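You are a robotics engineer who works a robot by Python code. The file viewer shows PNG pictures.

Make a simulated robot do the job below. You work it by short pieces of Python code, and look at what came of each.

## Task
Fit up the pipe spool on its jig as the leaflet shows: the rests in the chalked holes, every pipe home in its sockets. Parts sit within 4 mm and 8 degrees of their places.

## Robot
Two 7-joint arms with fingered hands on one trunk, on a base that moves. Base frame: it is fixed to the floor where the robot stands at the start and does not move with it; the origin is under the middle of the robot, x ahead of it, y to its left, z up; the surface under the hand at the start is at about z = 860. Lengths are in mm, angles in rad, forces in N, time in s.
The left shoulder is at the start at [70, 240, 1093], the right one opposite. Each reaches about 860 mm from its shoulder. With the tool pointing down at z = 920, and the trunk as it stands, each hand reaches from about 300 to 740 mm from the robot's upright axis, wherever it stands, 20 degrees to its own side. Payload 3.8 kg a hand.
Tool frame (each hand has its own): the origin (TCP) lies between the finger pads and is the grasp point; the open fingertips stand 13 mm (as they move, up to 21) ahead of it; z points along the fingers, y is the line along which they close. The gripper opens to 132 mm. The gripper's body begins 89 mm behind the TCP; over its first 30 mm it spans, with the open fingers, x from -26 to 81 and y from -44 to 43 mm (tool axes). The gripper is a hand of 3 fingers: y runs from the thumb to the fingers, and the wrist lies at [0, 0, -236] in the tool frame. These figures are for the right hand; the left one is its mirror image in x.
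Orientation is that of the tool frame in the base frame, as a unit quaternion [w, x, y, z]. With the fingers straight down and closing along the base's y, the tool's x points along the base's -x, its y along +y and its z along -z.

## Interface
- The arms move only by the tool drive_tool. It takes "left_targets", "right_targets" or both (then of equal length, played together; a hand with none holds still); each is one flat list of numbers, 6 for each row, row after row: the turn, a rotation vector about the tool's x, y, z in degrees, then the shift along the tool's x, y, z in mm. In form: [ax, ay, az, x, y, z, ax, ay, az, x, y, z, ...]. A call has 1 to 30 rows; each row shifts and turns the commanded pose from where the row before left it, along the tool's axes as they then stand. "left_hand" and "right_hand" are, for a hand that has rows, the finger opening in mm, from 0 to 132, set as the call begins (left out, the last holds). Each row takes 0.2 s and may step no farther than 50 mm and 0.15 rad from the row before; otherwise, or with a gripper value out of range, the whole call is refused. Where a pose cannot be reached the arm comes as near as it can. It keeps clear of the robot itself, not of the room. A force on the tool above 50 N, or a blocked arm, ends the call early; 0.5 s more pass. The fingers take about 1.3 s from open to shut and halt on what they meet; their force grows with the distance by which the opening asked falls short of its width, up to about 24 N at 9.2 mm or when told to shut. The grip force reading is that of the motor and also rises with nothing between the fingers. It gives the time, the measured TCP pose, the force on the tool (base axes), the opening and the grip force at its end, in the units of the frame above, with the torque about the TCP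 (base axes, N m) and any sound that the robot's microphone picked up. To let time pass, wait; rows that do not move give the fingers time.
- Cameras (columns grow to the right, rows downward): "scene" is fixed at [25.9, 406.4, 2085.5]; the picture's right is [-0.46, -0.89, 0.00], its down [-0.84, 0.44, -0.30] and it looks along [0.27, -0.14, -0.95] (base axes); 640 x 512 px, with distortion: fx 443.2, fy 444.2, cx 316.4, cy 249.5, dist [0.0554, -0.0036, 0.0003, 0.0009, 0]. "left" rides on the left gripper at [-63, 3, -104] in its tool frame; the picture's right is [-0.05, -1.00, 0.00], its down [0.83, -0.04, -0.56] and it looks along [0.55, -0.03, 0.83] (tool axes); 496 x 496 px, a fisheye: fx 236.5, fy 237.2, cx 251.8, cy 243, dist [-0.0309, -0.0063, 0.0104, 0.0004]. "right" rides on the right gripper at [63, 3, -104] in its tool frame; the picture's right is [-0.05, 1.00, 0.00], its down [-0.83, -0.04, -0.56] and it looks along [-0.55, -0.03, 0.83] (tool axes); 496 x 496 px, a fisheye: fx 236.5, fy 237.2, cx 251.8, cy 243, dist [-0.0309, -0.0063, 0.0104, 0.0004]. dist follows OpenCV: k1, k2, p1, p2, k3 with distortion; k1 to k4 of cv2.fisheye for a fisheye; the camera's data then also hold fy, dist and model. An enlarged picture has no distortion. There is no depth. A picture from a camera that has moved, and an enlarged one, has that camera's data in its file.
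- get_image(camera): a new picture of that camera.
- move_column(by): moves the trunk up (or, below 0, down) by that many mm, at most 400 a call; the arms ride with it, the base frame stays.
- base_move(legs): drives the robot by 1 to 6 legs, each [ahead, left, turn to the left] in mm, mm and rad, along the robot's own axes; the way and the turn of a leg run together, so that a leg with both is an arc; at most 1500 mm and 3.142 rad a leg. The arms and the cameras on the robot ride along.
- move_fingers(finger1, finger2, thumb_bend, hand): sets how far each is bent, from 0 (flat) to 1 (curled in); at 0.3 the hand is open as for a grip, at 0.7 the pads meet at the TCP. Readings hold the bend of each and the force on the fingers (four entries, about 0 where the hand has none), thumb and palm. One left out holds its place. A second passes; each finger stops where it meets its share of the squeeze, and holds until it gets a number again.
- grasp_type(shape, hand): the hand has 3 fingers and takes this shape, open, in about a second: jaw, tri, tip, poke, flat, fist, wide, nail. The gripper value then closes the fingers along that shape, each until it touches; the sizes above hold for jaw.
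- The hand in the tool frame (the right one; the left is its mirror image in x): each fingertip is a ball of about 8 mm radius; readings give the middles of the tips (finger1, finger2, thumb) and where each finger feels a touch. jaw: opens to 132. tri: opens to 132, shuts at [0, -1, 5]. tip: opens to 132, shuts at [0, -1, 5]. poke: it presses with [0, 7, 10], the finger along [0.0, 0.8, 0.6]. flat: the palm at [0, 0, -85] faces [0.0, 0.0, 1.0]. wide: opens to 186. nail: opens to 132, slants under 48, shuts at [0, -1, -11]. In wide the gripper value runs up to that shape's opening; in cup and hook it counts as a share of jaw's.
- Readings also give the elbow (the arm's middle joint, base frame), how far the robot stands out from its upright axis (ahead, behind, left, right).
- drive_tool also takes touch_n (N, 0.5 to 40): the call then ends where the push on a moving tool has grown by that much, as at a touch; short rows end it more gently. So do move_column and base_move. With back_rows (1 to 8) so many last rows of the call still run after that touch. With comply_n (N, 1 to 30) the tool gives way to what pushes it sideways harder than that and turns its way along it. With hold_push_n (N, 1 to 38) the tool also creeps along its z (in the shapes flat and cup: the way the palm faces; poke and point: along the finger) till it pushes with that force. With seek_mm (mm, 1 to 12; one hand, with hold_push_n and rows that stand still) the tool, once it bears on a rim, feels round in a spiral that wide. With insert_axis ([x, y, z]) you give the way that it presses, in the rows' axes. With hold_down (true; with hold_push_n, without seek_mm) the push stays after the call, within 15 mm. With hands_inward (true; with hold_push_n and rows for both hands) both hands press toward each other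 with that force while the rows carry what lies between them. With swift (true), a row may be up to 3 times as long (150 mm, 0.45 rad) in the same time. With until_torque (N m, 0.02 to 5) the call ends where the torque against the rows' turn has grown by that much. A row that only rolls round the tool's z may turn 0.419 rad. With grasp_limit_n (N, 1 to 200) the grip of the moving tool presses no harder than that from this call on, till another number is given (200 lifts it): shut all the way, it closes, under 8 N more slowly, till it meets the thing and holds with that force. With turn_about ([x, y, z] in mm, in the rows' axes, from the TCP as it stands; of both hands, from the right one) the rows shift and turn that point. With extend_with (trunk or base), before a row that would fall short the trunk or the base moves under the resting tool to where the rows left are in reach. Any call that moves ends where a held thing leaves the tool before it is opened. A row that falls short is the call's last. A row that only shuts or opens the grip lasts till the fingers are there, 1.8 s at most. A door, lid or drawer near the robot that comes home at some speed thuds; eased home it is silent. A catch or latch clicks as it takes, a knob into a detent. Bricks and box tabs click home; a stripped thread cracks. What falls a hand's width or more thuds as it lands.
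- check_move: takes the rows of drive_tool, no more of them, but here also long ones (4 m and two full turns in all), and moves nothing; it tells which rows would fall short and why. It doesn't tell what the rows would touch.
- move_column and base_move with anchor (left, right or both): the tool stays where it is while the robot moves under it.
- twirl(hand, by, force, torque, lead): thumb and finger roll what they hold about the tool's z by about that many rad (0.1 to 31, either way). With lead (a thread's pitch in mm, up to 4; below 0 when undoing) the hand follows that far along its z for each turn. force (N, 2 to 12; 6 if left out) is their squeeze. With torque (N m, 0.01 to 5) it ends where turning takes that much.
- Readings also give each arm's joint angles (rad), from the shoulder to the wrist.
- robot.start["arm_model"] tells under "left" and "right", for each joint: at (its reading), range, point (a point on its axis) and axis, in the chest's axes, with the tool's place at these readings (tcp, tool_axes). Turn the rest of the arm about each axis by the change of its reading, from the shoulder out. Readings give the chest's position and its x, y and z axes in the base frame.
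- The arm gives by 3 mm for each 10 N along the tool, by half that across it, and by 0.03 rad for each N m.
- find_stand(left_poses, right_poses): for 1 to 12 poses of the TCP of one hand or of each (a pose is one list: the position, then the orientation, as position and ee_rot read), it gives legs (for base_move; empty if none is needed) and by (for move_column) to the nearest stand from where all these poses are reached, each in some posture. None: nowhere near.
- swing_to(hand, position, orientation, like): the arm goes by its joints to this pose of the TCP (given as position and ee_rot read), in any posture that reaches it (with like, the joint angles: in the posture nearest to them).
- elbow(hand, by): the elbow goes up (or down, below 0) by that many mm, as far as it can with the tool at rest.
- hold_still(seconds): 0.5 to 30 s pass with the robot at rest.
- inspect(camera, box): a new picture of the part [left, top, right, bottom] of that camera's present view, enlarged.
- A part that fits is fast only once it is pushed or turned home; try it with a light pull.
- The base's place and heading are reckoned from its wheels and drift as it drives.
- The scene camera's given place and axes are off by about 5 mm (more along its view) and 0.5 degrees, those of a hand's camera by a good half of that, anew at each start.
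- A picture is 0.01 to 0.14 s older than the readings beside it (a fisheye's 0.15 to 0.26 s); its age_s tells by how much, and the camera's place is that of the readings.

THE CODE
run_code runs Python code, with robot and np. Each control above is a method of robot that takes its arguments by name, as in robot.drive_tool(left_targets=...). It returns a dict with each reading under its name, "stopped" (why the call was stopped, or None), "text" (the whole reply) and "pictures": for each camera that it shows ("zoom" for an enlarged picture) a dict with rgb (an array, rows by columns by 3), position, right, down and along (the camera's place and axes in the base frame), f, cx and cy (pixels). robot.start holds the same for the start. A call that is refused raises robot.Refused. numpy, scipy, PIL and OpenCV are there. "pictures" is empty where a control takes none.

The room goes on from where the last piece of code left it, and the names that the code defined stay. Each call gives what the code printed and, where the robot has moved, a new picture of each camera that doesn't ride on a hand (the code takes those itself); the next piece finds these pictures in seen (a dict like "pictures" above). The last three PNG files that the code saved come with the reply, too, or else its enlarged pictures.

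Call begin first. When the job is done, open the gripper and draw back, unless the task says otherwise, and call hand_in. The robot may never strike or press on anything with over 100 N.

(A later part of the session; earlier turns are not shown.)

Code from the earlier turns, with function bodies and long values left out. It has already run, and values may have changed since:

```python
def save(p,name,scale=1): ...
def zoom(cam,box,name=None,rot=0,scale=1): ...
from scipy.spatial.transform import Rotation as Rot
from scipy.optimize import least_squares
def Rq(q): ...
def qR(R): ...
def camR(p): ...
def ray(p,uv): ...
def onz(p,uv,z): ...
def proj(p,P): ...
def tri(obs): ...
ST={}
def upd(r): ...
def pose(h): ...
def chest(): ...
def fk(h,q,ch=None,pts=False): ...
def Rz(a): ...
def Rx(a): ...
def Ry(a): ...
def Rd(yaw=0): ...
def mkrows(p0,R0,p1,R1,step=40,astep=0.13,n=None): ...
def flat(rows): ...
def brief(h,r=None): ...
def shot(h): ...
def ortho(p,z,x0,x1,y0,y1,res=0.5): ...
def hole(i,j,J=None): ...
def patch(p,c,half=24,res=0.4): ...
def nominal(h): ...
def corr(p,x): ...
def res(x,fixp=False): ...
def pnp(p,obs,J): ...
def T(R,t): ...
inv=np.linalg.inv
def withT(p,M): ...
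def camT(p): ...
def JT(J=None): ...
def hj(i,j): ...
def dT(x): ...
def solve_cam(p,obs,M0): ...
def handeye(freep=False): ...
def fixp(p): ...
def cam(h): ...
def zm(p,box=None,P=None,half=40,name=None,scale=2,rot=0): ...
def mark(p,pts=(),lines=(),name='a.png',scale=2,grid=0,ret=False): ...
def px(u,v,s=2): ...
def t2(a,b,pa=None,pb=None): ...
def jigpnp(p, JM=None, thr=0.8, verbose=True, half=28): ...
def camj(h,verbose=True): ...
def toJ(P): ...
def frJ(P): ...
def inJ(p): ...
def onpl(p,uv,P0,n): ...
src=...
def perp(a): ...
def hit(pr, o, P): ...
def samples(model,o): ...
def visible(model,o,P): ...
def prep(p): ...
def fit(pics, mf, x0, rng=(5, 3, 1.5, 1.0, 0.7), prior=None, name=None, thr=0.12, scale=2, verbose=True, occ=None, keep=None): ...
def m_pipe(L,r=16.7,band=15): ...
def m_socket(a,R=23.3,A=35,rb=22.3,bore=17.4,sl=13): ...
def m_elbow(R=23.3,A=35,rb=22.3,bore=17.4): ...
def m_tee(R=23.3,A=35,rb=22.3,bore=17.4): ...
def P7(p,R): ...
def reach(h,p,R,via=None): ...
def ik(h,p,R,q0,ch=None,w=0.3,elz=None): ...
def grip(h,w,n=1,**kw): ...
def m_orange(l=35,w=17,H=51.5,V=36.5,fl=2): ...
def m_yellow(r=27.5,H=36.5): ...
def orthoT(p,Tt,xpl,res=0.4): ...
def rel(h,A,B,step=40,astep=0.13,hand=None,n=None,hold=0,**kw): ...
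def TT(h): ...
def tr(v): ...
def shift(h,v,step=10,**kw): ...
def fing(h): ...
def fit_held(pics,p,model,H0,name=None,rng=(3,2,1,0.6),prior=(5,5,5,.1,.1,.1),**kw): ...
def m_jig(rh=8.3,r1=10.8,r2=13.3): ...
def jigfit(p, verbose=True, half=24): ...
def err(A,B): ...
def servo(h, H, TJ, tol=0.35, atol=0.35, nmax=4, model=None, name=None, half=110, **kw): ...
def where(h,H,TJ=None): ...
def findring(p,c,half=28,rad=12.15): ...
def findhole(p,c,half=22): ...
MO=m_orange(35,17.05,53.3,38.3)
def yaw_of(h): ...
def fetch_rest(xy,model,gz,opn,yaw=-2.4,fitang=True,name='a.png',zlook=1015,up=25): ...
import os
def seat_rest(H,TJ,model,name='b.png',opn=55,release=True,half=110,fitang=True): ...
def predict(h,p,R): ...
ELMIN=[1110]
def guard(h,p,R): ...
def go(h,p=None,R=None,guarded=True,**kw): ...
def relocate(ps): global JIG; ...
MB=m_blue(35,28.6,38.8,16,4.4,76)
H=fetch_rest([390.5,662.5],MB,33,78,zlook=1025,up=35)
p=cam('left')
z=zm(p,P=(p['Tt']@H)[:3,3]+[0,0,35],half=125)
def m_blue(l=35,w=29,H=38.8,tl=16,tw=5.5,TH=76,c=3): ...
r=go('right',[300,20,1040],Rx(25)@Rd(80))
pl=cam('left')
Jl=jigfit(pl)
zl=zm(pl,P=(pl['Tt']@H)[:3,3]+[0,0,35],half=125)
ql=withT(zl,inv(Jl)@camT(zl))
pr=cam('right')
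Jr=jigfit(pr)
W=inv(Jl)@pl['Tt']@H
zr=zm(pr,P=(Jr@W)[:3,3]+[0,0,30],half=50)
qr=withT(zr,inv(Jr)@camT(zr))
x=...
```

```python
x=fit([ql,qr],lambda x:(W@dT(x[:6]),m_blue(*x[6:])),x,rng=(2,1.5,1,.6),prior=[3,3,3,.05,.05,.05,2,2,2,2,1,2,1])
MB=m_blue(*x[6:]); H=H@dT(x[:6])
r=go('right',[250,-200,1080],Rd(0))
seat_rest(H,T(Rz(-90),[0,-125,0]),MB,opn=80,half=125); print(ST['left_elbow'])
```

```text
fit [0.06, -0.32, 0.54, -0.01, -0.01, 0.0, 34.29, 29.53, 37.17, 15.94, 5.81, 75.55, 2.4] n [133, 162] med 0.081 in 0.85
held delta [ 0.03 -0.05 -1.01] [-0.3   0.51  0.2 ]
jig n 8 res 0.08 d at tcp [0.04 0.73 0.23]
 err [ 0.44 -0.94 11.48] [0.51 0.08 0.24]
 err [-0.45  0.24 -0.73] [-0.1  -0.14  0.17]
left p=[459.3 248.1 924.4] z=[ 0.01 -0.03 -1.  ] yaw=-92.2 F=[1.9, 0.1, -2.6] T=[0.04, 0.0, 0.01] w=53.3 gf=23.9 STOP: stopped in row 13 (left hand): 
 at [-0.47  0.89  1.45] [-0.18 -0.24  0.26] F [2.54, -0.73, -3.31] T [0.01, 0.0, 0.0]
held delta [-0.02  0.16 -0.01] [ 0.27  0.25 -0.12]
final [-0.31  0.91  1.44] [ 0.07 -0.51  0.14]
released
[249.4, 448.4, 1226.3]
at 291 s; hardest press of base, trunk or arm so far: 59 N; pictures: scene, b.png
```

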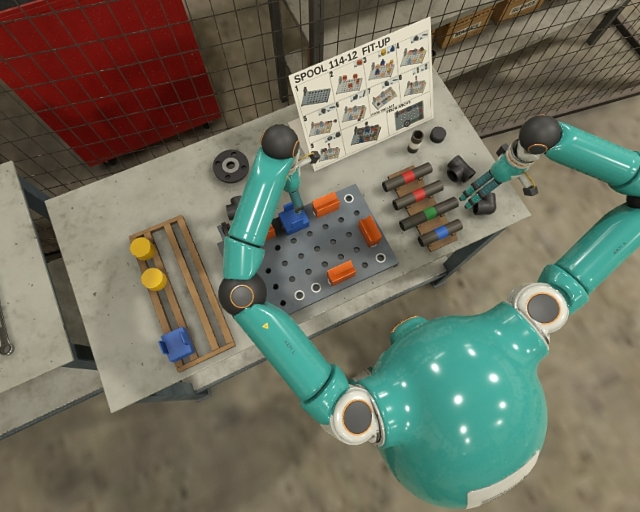

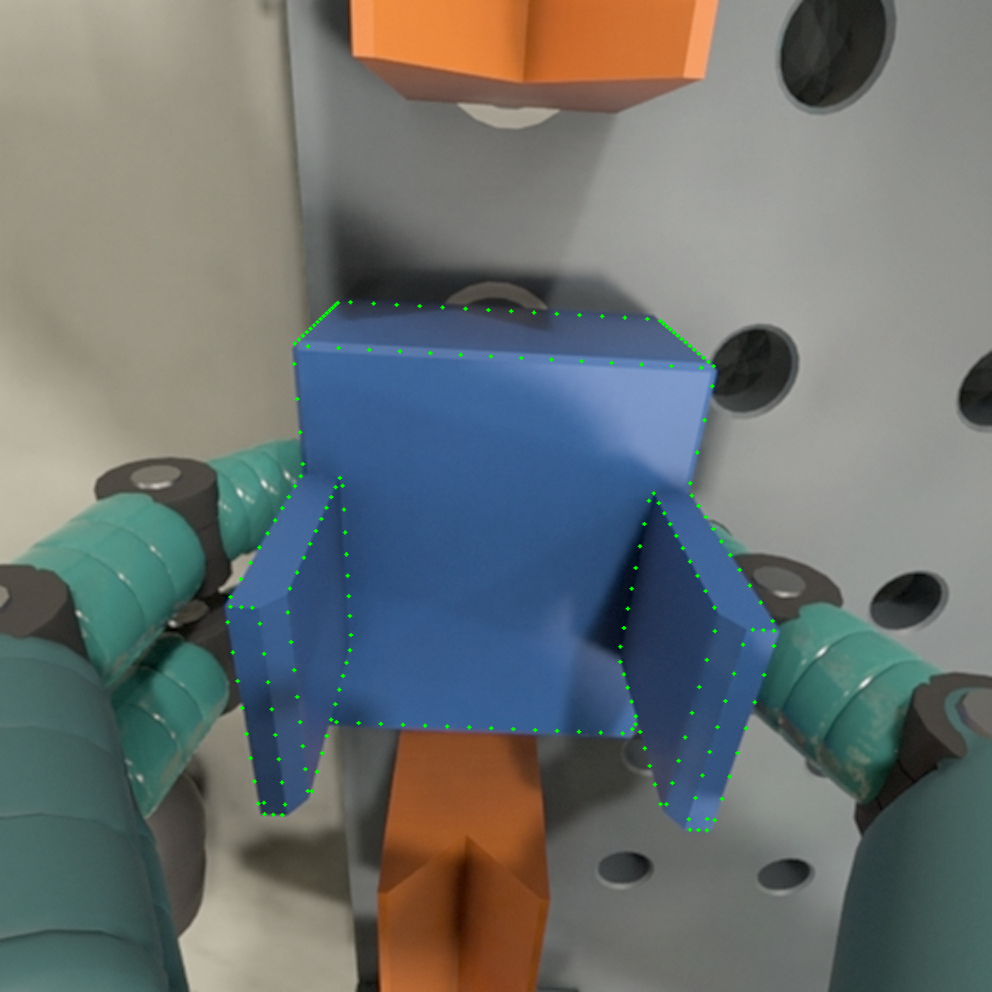

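```python
r=go('left',[350,480,1090],Rd(-30))
H=fetch_rest([293.5,667.5],MB,33,78,zlook=1025,up=35)
r=go('left',[300,480,1090],Rd(-30),step=30)
seat_rest(H,T(Rz(-90),[-200,-75,0]),MB,opn=80,half=125); print(ST['left_elbow'])
os.remove('a.png')
```

```text
fit [292.23, 667.75, 881.32, -2.3] n [191] med 0.141 in 0.74
left p=[292.3 667.4 915.4] z=[ 0. -0. -1.] yaw=-1.8 F=[-0.1, 0.1, -0.9] T=[-0.01, 0.01, 0.03] w=78.7 gf=0.0
w=53.4 gf=24.1 ff=[11.5, 11.5, 0.0, 0.0, 22.2, 0.1] tips=[[-12.0, 35.3, 5.1], [11.7, 36.5, 4.9], [-0.3, -34.2, 3.4]]
left p=[ 292.5  666.2 1092. ] z=[ 0. -0. -1.] yaw=-1.8 F=[-0.7, 0.5, -4.1] T=[0.01, 0.0, -0.04] w=53.4 gf=24.4
held delta [ 0.54  0.4  -1.15] [-0.19  0.84 -0.38]
left p=[ 295.   593.3 1092. ] z=[ 0.01  0.01 -1.  ] yaw=-13.3 F=[-0.1, 0.0, 0.4] T=[-0.01, 0.0, 0.0] w=12.0 gf=0.0 STOP: stopped in row 5 (left hand): the held thing left the tool; the commanded pose is now the measured one
held delta [ 4.17  0.86 -2.2 ] [ 0.75 -4.8   0.89]
jig n 10 res 0.15 d at tcp [-1.28  0.15  0.64]
 err [-0.65 -2.67  9.79] [-4.83 -1.01  1.2 ]
 err [-0.65  0.07 -0.4 ] [-0.06 -0.03 -0.24]
 err [ 0.6   0.55 -0.09] [-0.06  0.02  0.25]
 err [ 0.17 -0.51 -0.27] [-0.15 -0.06 -0.31]
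left p=[262.6 307.  921.4] z=[-0.01  0.07 -1.  ] yaw=-93.1 F=[0.0, 0.3, 0.9] T=[-0.02, 0.03, 0.01] w=0.2 gf=24.1
 at [-0.73  0.57 -7.48] [-0.33  0.17 -0.51] F [0.53, -0.14, -0.03] T [0.05, -0.01, 0.0]
held delta [-1.35 -2.89 -0.89] [-2.44  1.06 -0.1 ]
final [-3.61  1.94 -8.37] [ 0.74  2.6  -0.62]
released
[180.3, 563.1, 1244.1]
at 323 s; hardest press of base, trunk or arm so far: 59 N; pictures: scene, b.png
```

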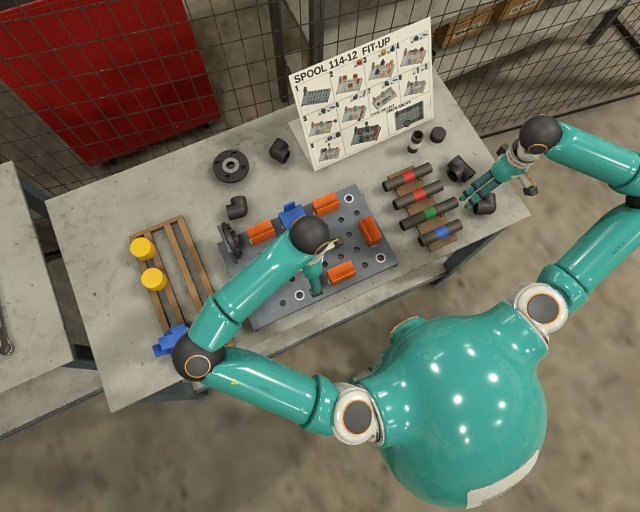

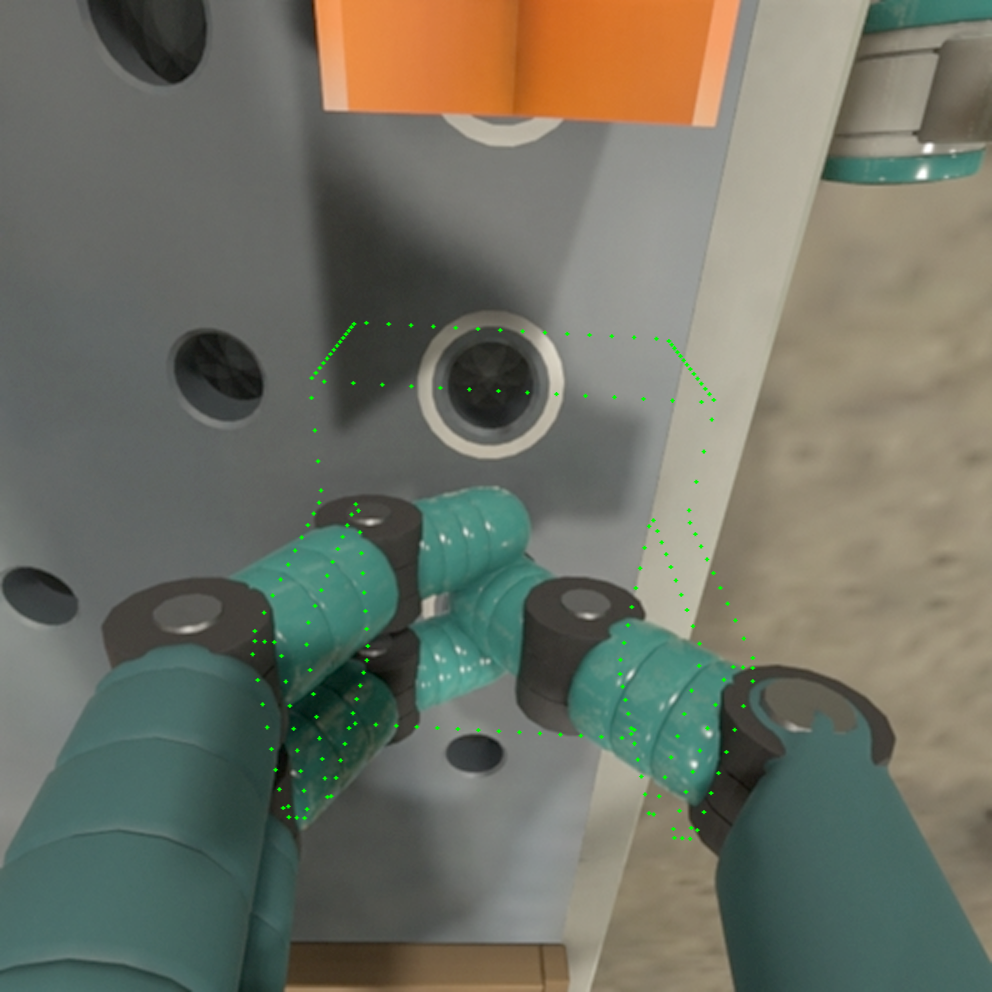

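```python
_go1=go
def go(h,p=None,R=None,**kw):
    r=_go1(h,p,R,**kw)
    if r['stopped'] and not ('touch_n' in kw and 'as much as was asked' in r['stopped']): raise RuntimeError(r['stopped'])
    return r
r=go('left',[300,480,1090],Rd(-30)); print(ST['left_joint angles']); r=go('left',[320,650,1060],Rd(0),hand=100); print(ST['left_joint angles'])
p=cam('left'); save(p,'a.png',2); z=zm(p,P=[300,660,900],half=70,name='b.png'); DP1,DZ1=p,z
zoom('scene',[120,280,240,390],'c.png',0,1.2);
```

```text
[2.169, 1.705, -1.227, 1.88, -1.127, 1.892, -1.34]
[2.054, 1.831, -1.344, 1.482, -1.304, 1.852, -1.424]
at 328 s; hardest press of base, trunk or arm so far: 59 N; pictures: scene, a.png, b.png, c.png
```

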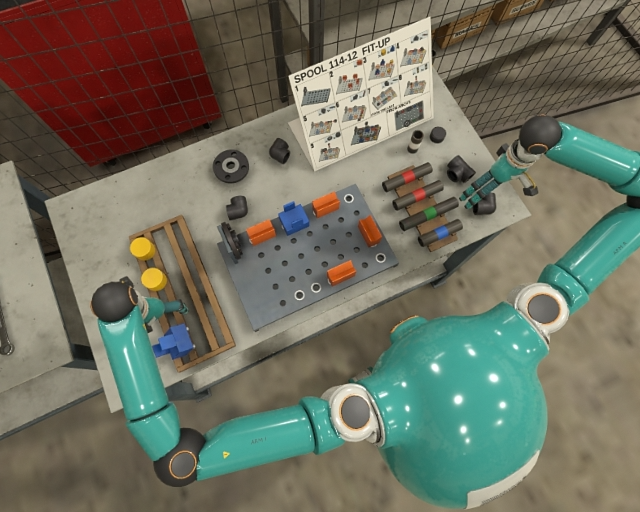

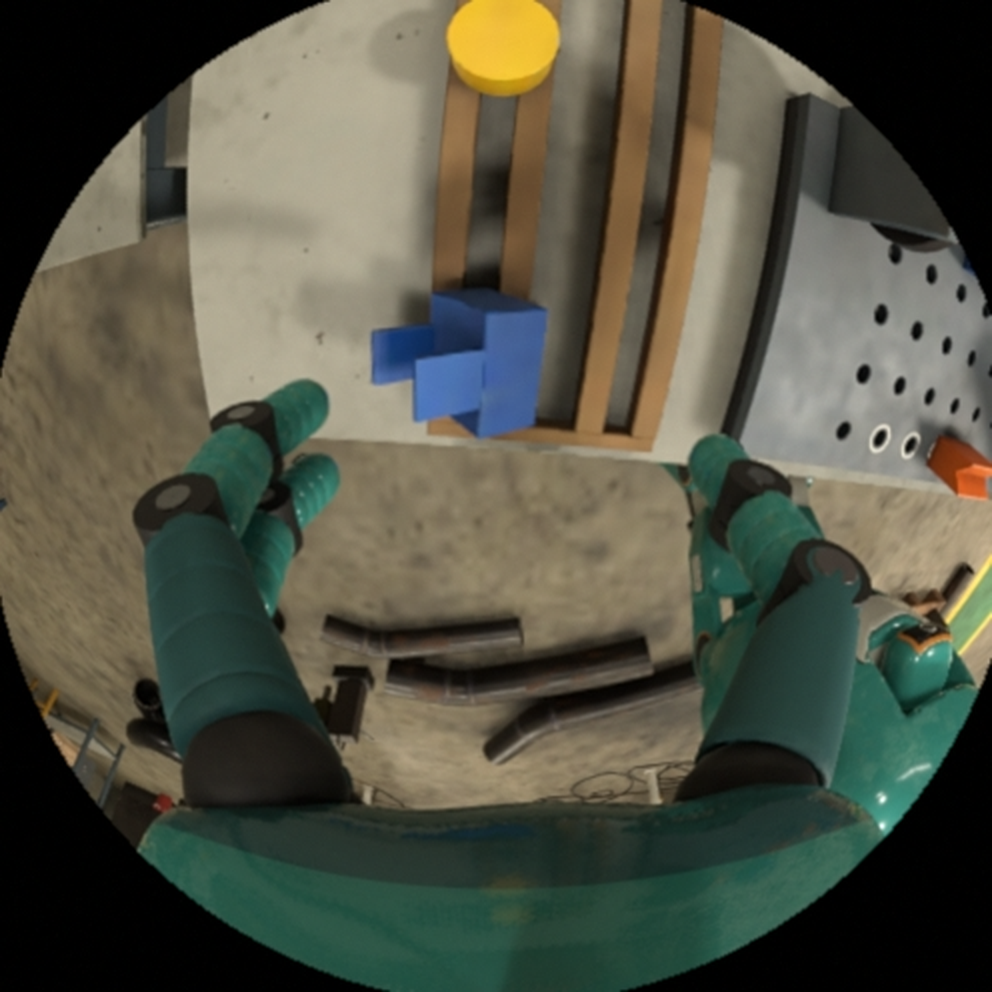

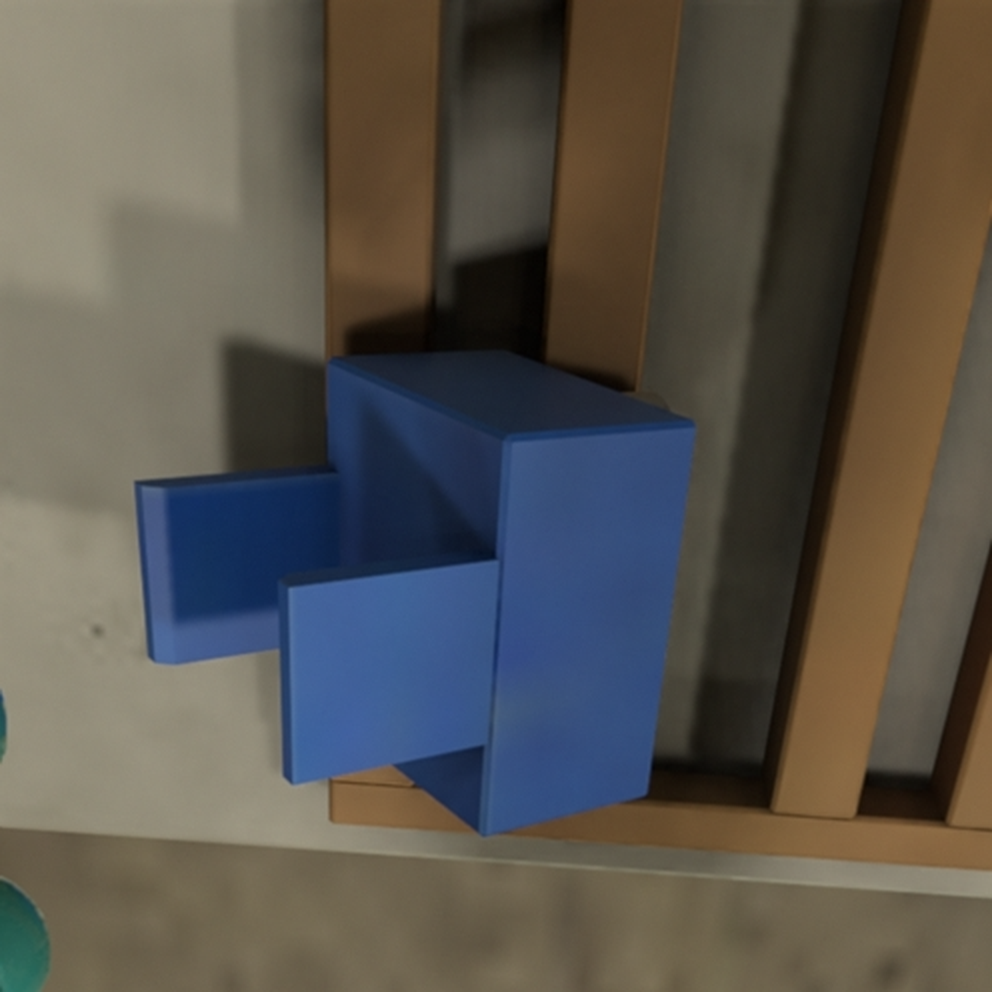

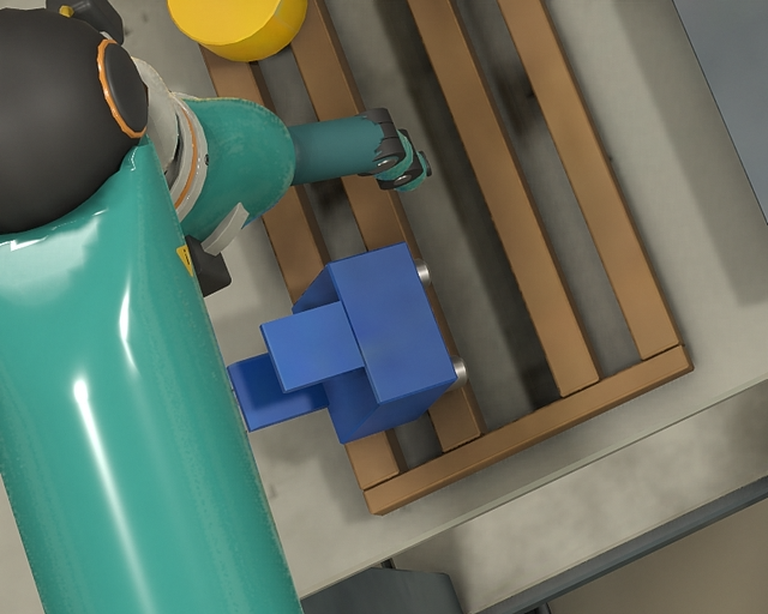

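```python
# corners clicked in the enlarged picture: object frame x along base x, z toward +y/up
l,w,Hh,tl,TH=34.3,29.5,37.2,16,75.5
cor=[([l,-w,0],(694,423)),([-l,-w,0],(648,795)),([l,-w,Hh],(503,438)),([-l,-w,Hh],(484,835)),([l,w,Hh],(329,359)),([l,w,0],(505,351)),([tl,-w,TH],(288,587)),([-tl,-w,TH],(295,784)),([tl,w,TH],(136,481)),([-tl,w,TH],(153,660))]
M0=T(Rx(-58),[300,655,900])
f=lambda x: np.concatenate([proj(DZ1,(M0@dT(x)@np.r_[P,1])[:3])-px(*uv) for P,uv in cor])
s=least_squares(f,np.zeros(6)); M0=M0@dT(s.x); print(M0,s.fun.std())
r=go('left',[280,690,1030],Rd(40)); p=cam('left'); z=zm(p,P=M0[:3,3]+[0,20,10],half=70)
x=fit([DZ1,z],lambda x:(M0@dT(x),MB),np.zeros(6),rng=(4,2,1,.7),name='a.png',scale=1); MD=M0@dT(x); print(MD)
print('tilt',np.degrees(np.arccos(MD[2,2])))
```

```text
[[  1.     0.02   0.03 297.65]
 [ -0.03   0.57   0.82 647.41]
 [ -0.    -0.82   0.57 892.98]
 [  0.     0.     0.     1.  ]] 1.2154494413652763
fit [1.05, -2.23, 2.44, 0.02, 0.01, -0.0] n [185, 193] med 0.15 in 0.77
[[  1.     0.02   0.03 298.73]
 [ -0.04   0.58   0.81 648.13]
 [ -0.    -0.81   0.58 896.19]
 [  0.     0.     0.     1.  ]]
tilt 54.24506664836034
at 330 s; hardest press of base, trunk or arm so far: 59 N; pictures: scene, a.png
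```

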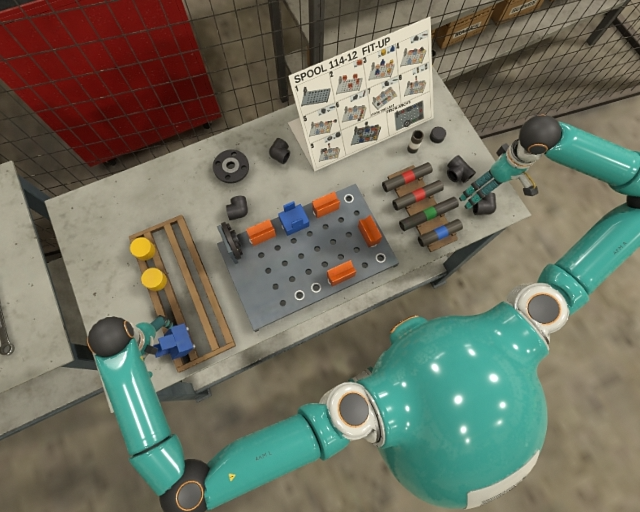

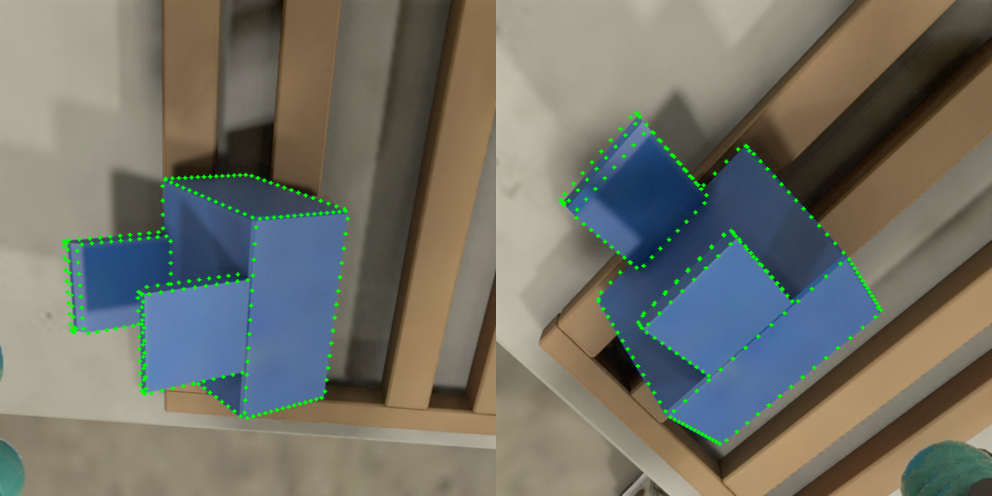

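```python
def easerows(A,B,step=14,astep=0.05,about=None):
    p0,R0,p1,R1=A[:3,3],A[:3,:3],B[:3,3],B[:3,:3]
    rv=Rot.from_matrix(R0.T@R1).as_rotvec(); d=p1-p0
    n=int(np.clip(np.ceil(max(np.linalg.norm(d)/step,np.linalg.norm(rv)/astep))+3,4,30))
    w=np.minimum(1,np.minimum(np.arange(n)+.5,n-np.arange(n)-.5)/max(2,min(6,n/3))); w=w/w.sum()
    rows=[];R=R0.copy()
    for k in w:
        rows.append(list(np.degrees(rv*k))+list(R.T@d*k)); R=R@Rot.from_rotvec(rv*k).as_matrix()
    return rows
def carry(h,p=None,R=None,A=None,step=14,astep=0.05,guarded=True,**kw):
    A=TT(h) if A is None else A
    B=T(A[:3,:3] if R is None else R,A[:3,3] if p is None else p)
    if guarded: guard(h,B[:3,3],B[:3,:3])
    rows=easerows(A,B,step,astep)
    c=robot.check_move(**{h+'_targets':flat(rows)})
    if 'every row is in reach' not in c['text']: raise RuntimeError('not reachable: '+c['text'])
    r=upd(robot.drive_tool(**{h+'_targets':flat(rows)},**kw))
    if r['stopped'] and not ('touch_n' in kw and 'as much as was asked' in r['stopped']): raise RuntimeError(r['stopped'])
    el=ST[h+'_elbow']
    if el[2]<ELMIN[0] and el[0]>170: raise RuntimeError(f'elbow low {el}')
    return r
_rel0=rel
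def rel(h,A,B,**kw):
    r=_rel0(h,A,B,**kw)
    if r['stopped'] and 'as much as was asked' not in r['stopped']: raise RuntimeError(r['stopped'])
    return r
Rg=MD[:3,:3]@Rx(27)@Rd(90); c=(MD@[0,0,20,1])[:3]; G=T(Rg,c-4.5*Rg[:,2]); print(G)
pre=G@tr([0,0,-75])
r=go('left',pre[:3,3]+[0,0,30],Rg,hand=92); print(ST['left_joint angles'],ST['left_elbow'])
r=go('left',pre[:3,3],Rg)
p=cam('left'); z=zm(p,P=c,half=90)
x=fit([z],lambda x:(MD@dT(np.r_[x,0,0,0]),MB),np.zeros(3),rng=(4,2,1,.7),name='a.png',prior=[2,2,2]); MD2=MD@tr(x)
c=(MD2@[0,0,20,1])[:3]; G=T(Rg,c-4.5*Rg[:,2])
r=rel('left',p['Tt'],G,step=8,touch_n=5); print(brief('left',r),ST['left_elbow'])
save(cam('left'),'b.png',1.5)
```

```text
[[ -0.03  -1.    -0.02 299.44]
 [ -0.89   0.04  -0.46 666.41]
 [  0.46   0.    -0.89 911.88]
 [  0.     0.     0.     1.  ]]
[1.798, 1.824, -1.435, 1.014, -0.859, 1.831, -0.353] [42.6, 671.2, 1189.3]
fit [1.06, 0.7, -0.08] n [139] med 0.15 in 0.68
left p=[298.4 665.7 913.9] z=[-0.03 -0.46 -0.89] yaw=87.4 F=[-0.3, -0.3, -0.1] T=[0.02, -0.01, 0.02] w=90.7 gf=0.1 [29.2, 676.5, 1180.4]
at 337 s; hardest press of base, trunk or arm so far: 59 N; pictures: scene, a.png, b.png
```

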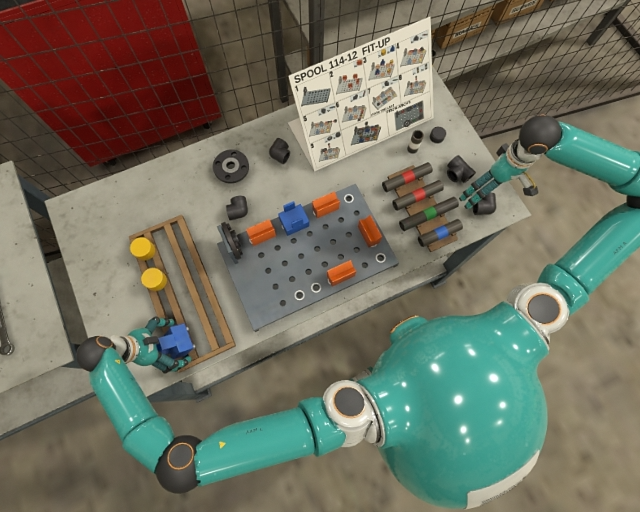

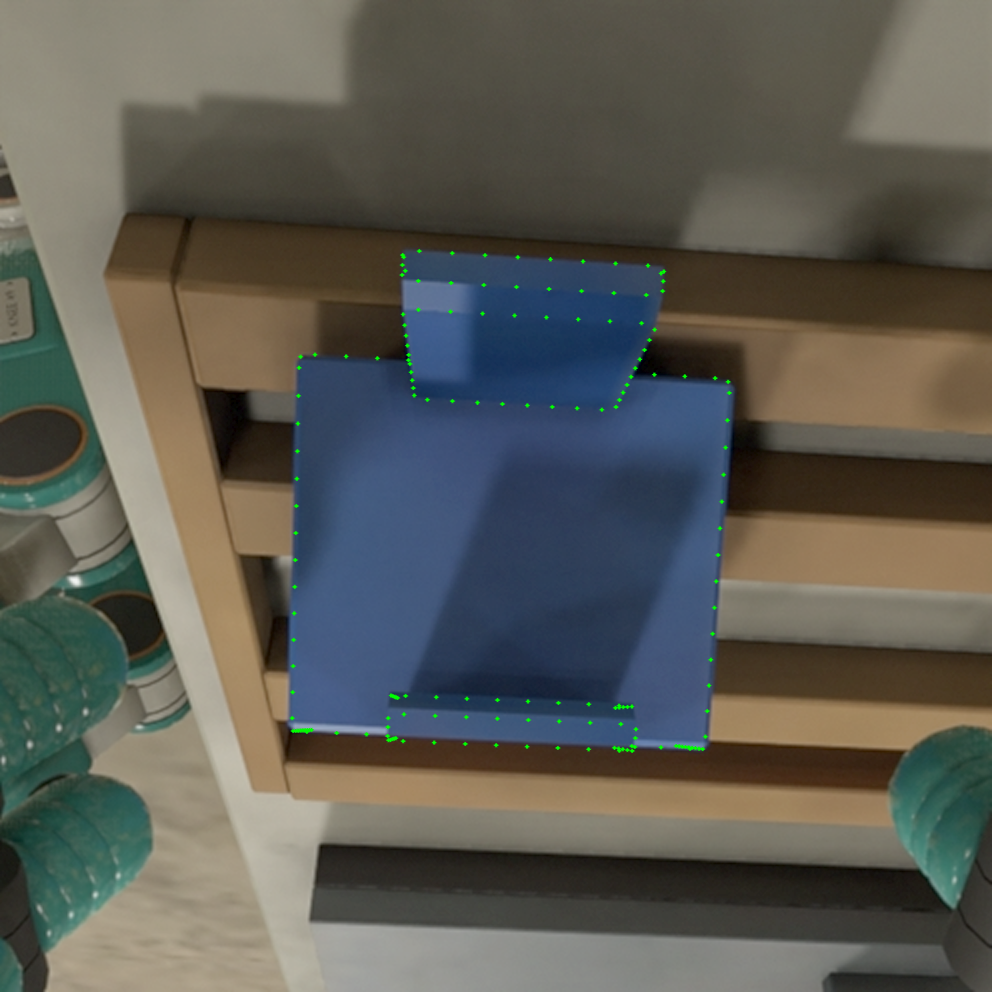

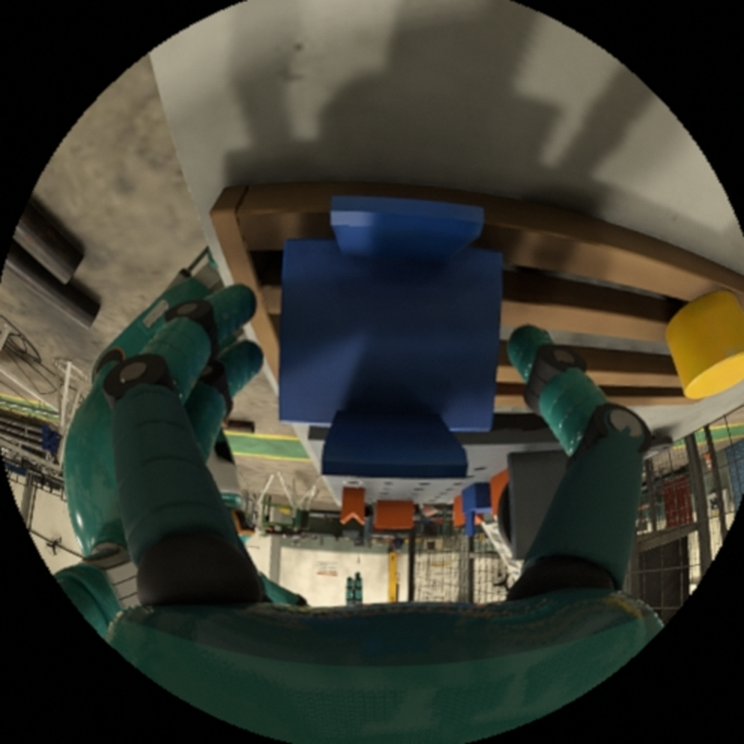

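```python
r=grip('left',0); print(fing('left'))
H=inv(G)@MD2
r=carry('left',pose('left')[0]+[0,0,35],step=5)
def reheld(h,H,model,up=30,half=125,name=None,**kw):
    p=cam(h); z=zm(p,P=(p['Tt']@H@[0,0,up,1])[:3],half=half); return fit_held([z],p,model,H,name=name,**kw),p
H,p=reheld('left',H,MB); print(ST['clock'],fing('left'))
for k in range(3):
    upd(robot.hold_still(seconds=5)); H,p=reheld('left',H,MB,name='a.png'); print(ST['clock'],fing('left'))
```

```text
w=63.7 gf=23.8 ff=[10.9, 10.9, 0.1, 0.0, 21.4, 0.1] tips=[[-12.0, 38.6, 5.0], [12.7, 38.6, 5.0], [0.1, -41.2, 3.6]]
held delta [1.39 2.04 2.33] [ 1.24  0.22 -0.32]
341.5 w=63.3 gf=23.7 ff=[11.6, 11.5, 0.1, 0.1, 23.1, 0.0] tips=[[-12.0, 38.6, 5.0], [12.7, 38.6, 5.0], [0.1, -41.2, 3.6]]
held delta [-0.25  0.33  0.1 ] [ 0.28 -0.05 -0.52]
347.0 w=63.3 gf=24.0 ff=[11.6, 11.6, 0.0, 0.0, 23.0, 0.0] tips=[[-12.0, 38.6, 5.0], [12.7, 38.6, 5.0], [0.1, -41.2, 3.6]]
held delta [ 0.09 -0.   -0.06] [-0.01 -0.06  0.05]
352.5 w=63.3 gf=24.1 ff=[11.6, 11.6, 0.0, 0.0, 23.1, 0.1] tips=[[-12.0, 38.6, 5.0], [12.7, 38.6, 5.0], [0.1, -41.2, 3.6]]
held delta [ 0.24 -0.28  0.04] [-0.24 -0.01  0.38]
358.1 w=63.3 gf=24.2 ff=[11.6, 11.5, 0.1, 0.0, 23.1, 0.0] tips=[[-12.0, 38.6, 5.0], [12.7, 38.6, 5.0], [0.1, -41.2, 3.6]]
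at 358 s; hardest press of base, trunk or arm so far: 59 N; pictures: scene, a.png
```

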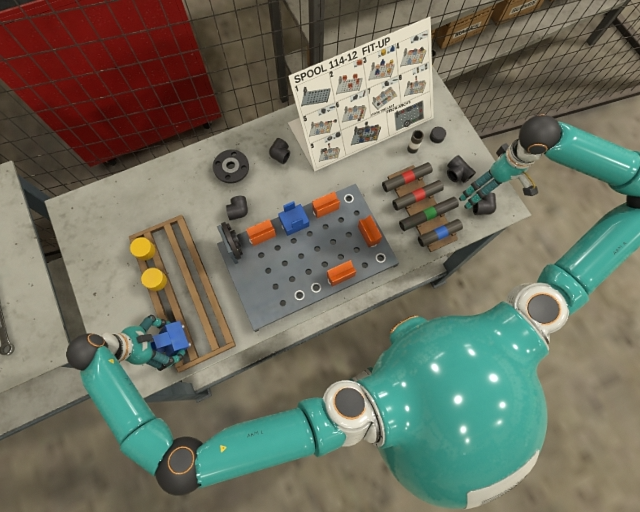

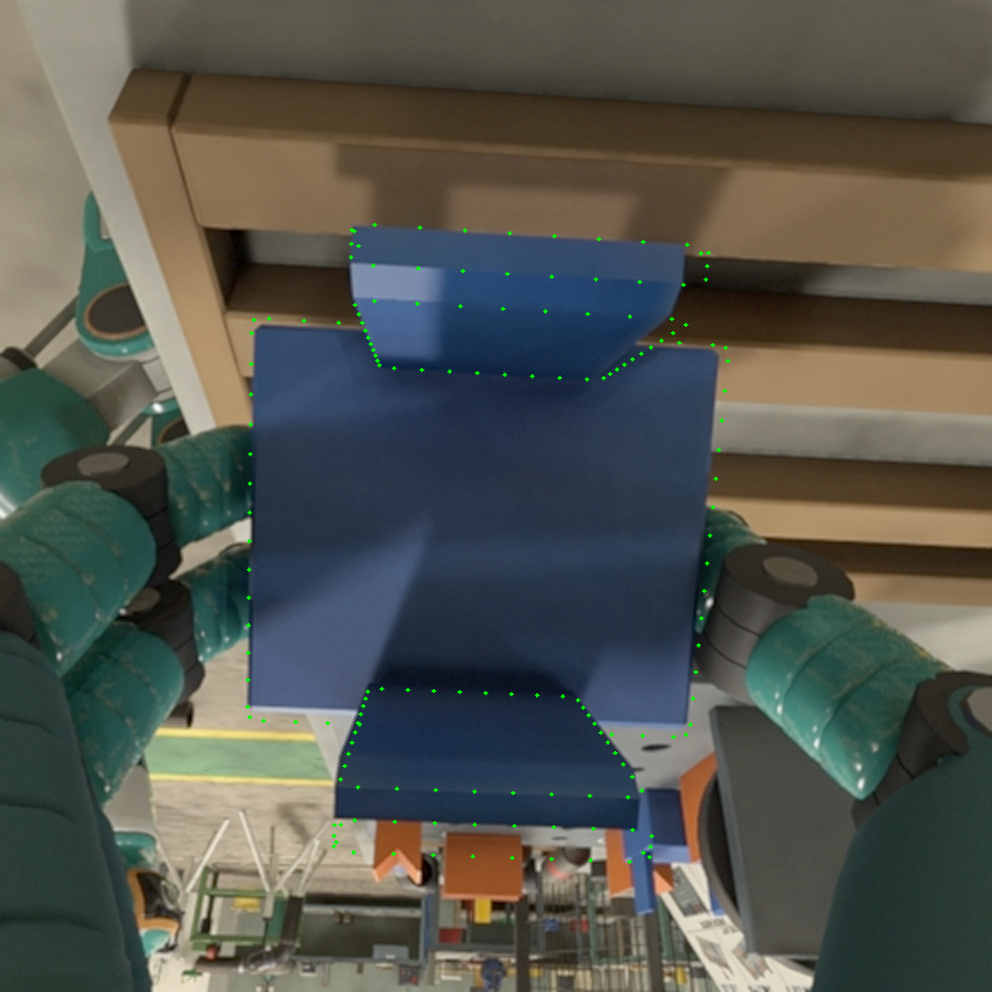

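```python
def fit_held(pics,p,model,H0,name=None,rng=(3,2,1,0.6),prior=(5,5,5,.1,.1,.1),**kw):
    x=fit(pics,lambda x:(p['Tt']@H0@dT(x),model),np.zeros(6),rng=rng,name=name,prior=prior,verbose=False,**kw)
    print('held delta',x[:3],np.degrees(x[3:]),'q',QUAL[0]); return H0@dT(x)
QUAL=[None]
exec(src.replace("    if verbose: print('fit'","    QUAL[0]=(len(s.fun),float(np.median(abs(s.fun)).round(3)),float((abs(s.fun)<0.3).mean().round(2)))\n    if verbose: print('fit'"))
def clickfit(z,M0,cor,scale=2):
    f=lambda x: np.concatenate([proj(z,(M0@dT(x)@np.r_[P,1])[:3])-px(*uv,scale) for P,uv in cor])
    s=least_squares(f,np.zeros(6)); print('click rms',s.fun.std().round(2),s.x[:3],np.degrees(s.x[3:])); return M0@dT(s.x)
z=zm(p,P=(p['Tt']@H@[0,0,30,1])[:3],half=125)
W=clickfit(z,p['Tt']@H,[([l,w,Hh],(717,351)),([-l,w,Hh],(254,325)),([l,-w,Hh],(686,723)),([-l,-w,Hh],(249,705)),([-tl,w,TH],(352,227)),([tl,w,TH],(686,244)),([-tl,-w,TH],(336,817)),([tl,-w,TH],(636,828))])
H=fit_held([z],p,MB,inv(p['Tt'])@W,rng=(1.5,1,.6)); print('vs grasp',err(H,inv(G)@MD2))
TR=T(Rz(-2.35),[330,666.1,881.3])
G2=tr([0,0,35])@TR@inv(H); print(G2)
r=carry('left',G2[:3,3],G2[:3,:3]); print(brief('left',r),ST['left_joint angles'])
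H,p=reheld('left',H,MB,name='a.png'); save(p,'b.png',2); print(p['Tt']@H)
```

```text
click rms 1.31 [ 1.   -0.32 -4.29] [-1.56 -0.7   0.23]
held delta [-0.45  0.41 -0.03] [ 0.43 -0.19 -0.13] q (146, 0.072, 0.88)
vs grasp (array([-1.14, -2.  ,  2.74]), array([ 0.85, -0.15, -0.07]))
[[ -0.04  -1.     0.   328.21]
 [ -0.89   0.04   0.45 661.93]
 [ -0.45   0.01  -0.89 942.27]
 [  0.     0.     0.     1.  ]]
left p=[328.5 661.8 942.2] z=[ 0.01  0.45 -0.89] yaw=87.7 F=[-0.8, -0.5, -5.3] T=[0.01, -0.02, -0.04] w=63.3 gf=24.3 [1.728, 1.785, -1.342, 1.881, -1.77, 1.656, 0.461]
held delta [-0.42 -1.52 -0.14] [-1.38  0.38 -0.07] q (150, 0.095, 0.92)
[[  1.     0.05   0.   329.72]
 [ -0.05   1.     0.02 664.01]
 [ -0.    -0.02   1.   915.82]
 [  0.     0.     0.     1.  ]]
at 364 s; hardest press of base, trunk or arm so far: 59 N; pictures: scene, a.png, b.png
```

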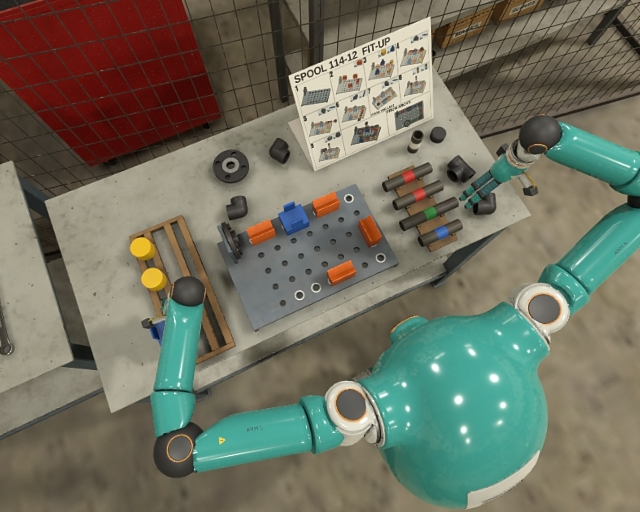

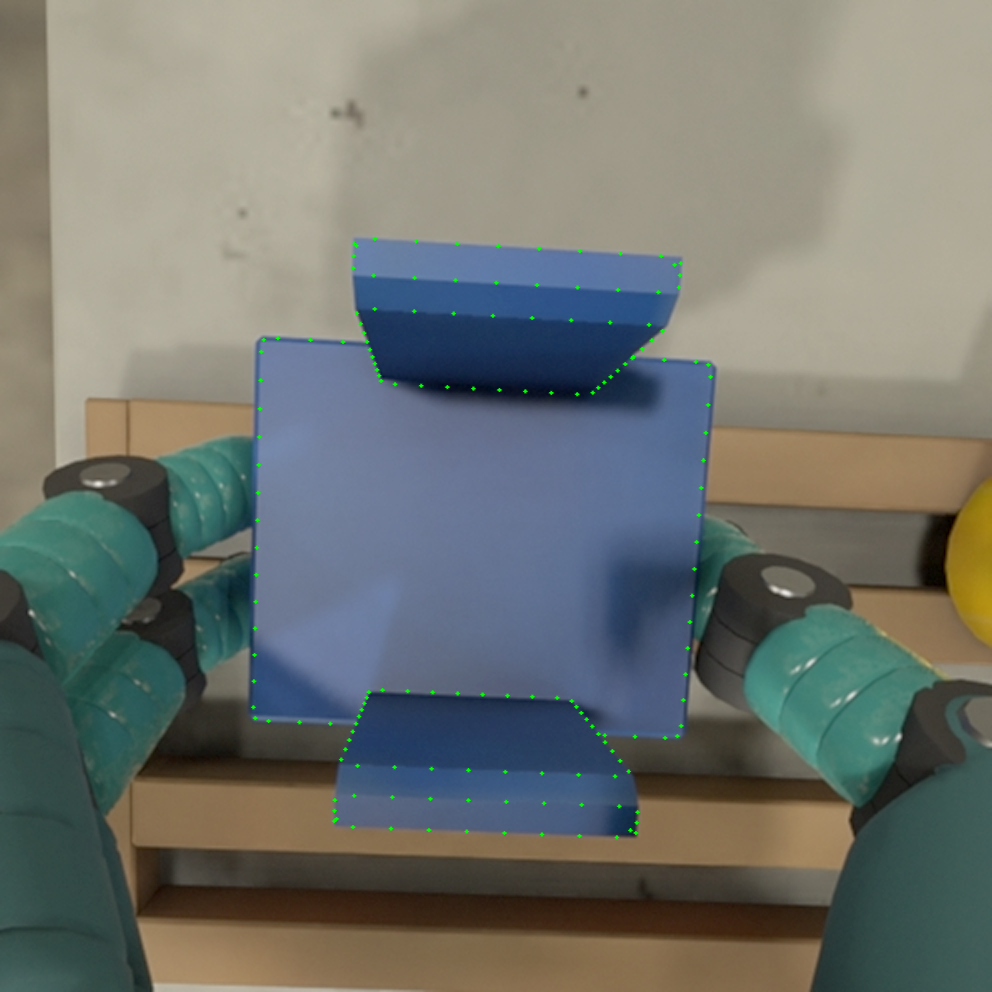

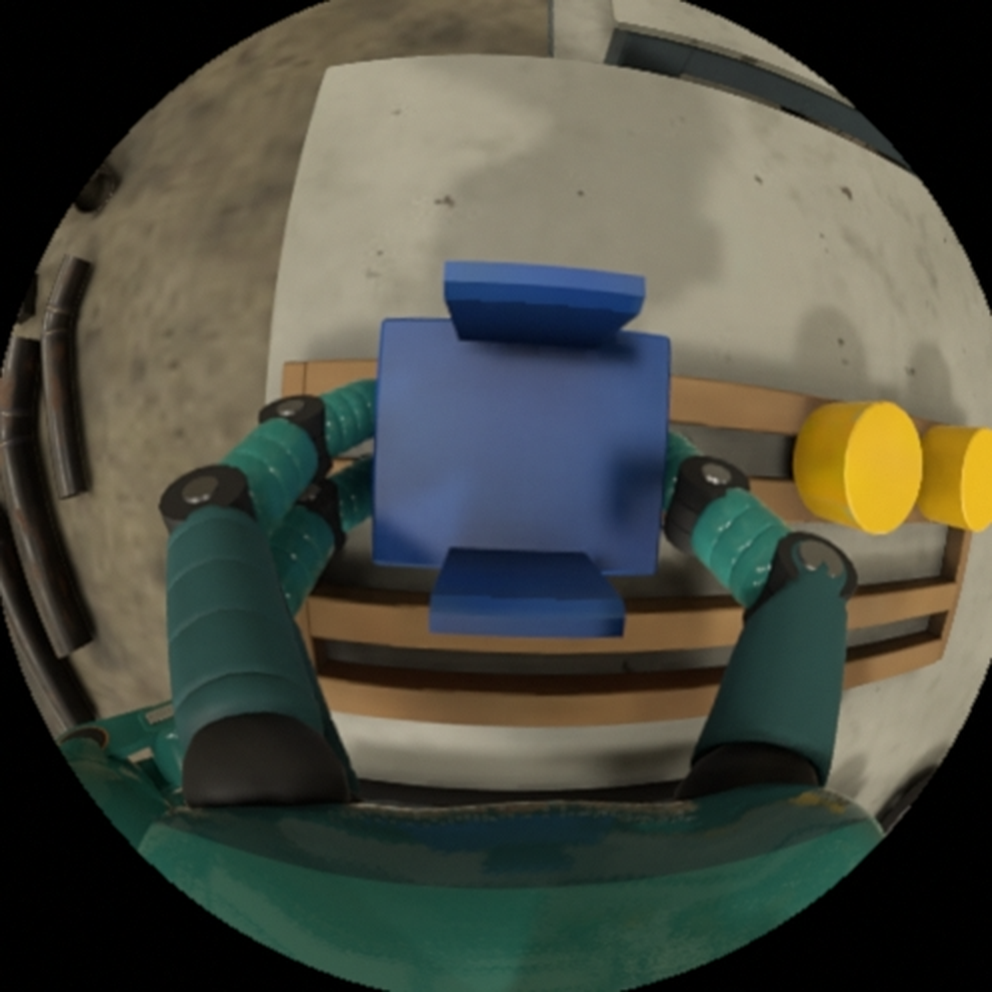

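```python
z=zm(p,P=(p['Tt']@H@[0,0,30,1])[:3],half=125)
E=onz(z,[px(850,510),px(850,589),px(730,506),px(200,557)],881.5); print(E)
c=E[:2].mean(0); ys=c[1]+(c[0]-330)*np.tan(np.radians(2.35)); print(ys)
TR=T(Rz(-2.35),[330,ys,881.3]); G2=tr([0,0,20])@TR@inv(H)
r=rel('left',p['Tt'],G2,step=4,touch_n=6); r=shift('left',[0,0,-26],step=2,touch_n=8); print(brief('left',r))
H,p=reheld('left',H,MB); W=p['Tt']@H; print(W)
if W[2,3]<884.5:
    grip('left',90); A=TT('left'); r=rel('left',A,A@tr([0,0,-70]),step=15); print('released')
```

```text
[[430.1  668.62 881.5 ]
 [431.56 648.09 881.5 ]
 [398.87 669.56 881.5 ]
 [262.7  656.18 881.5 ]]
662.4972251867246
left p=[328.9 659.6 905.9] z=[ 0.01  0.47 -0.88] yaw=88.2 F=[0.0, -0.2, -2.3] T=[-0.02, 0.07, -0.01] w=63.3 gf=23.6 STOP: stopped in row 13 (left hand): the force on the tool changed by as much as was asked; the commanded pose now lies on the row's line, as far along as the tool got
held delta [-0.04  0.44  0.23] [0.39 0.12 0.04] q (147, 0.089, 0.91)
[[  1.     0.04  -0.   330.62]
 [ -0.04   1.    -0.   664.08]
 [  0.     0.     1.   880.45]
 [  0.     0.     0.     1.  ]]
released
at 371 s; hardest press of base, trunk or arm so far: 59 N; pictures: scene, 592_zoom.png, 597_zoom.png
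```

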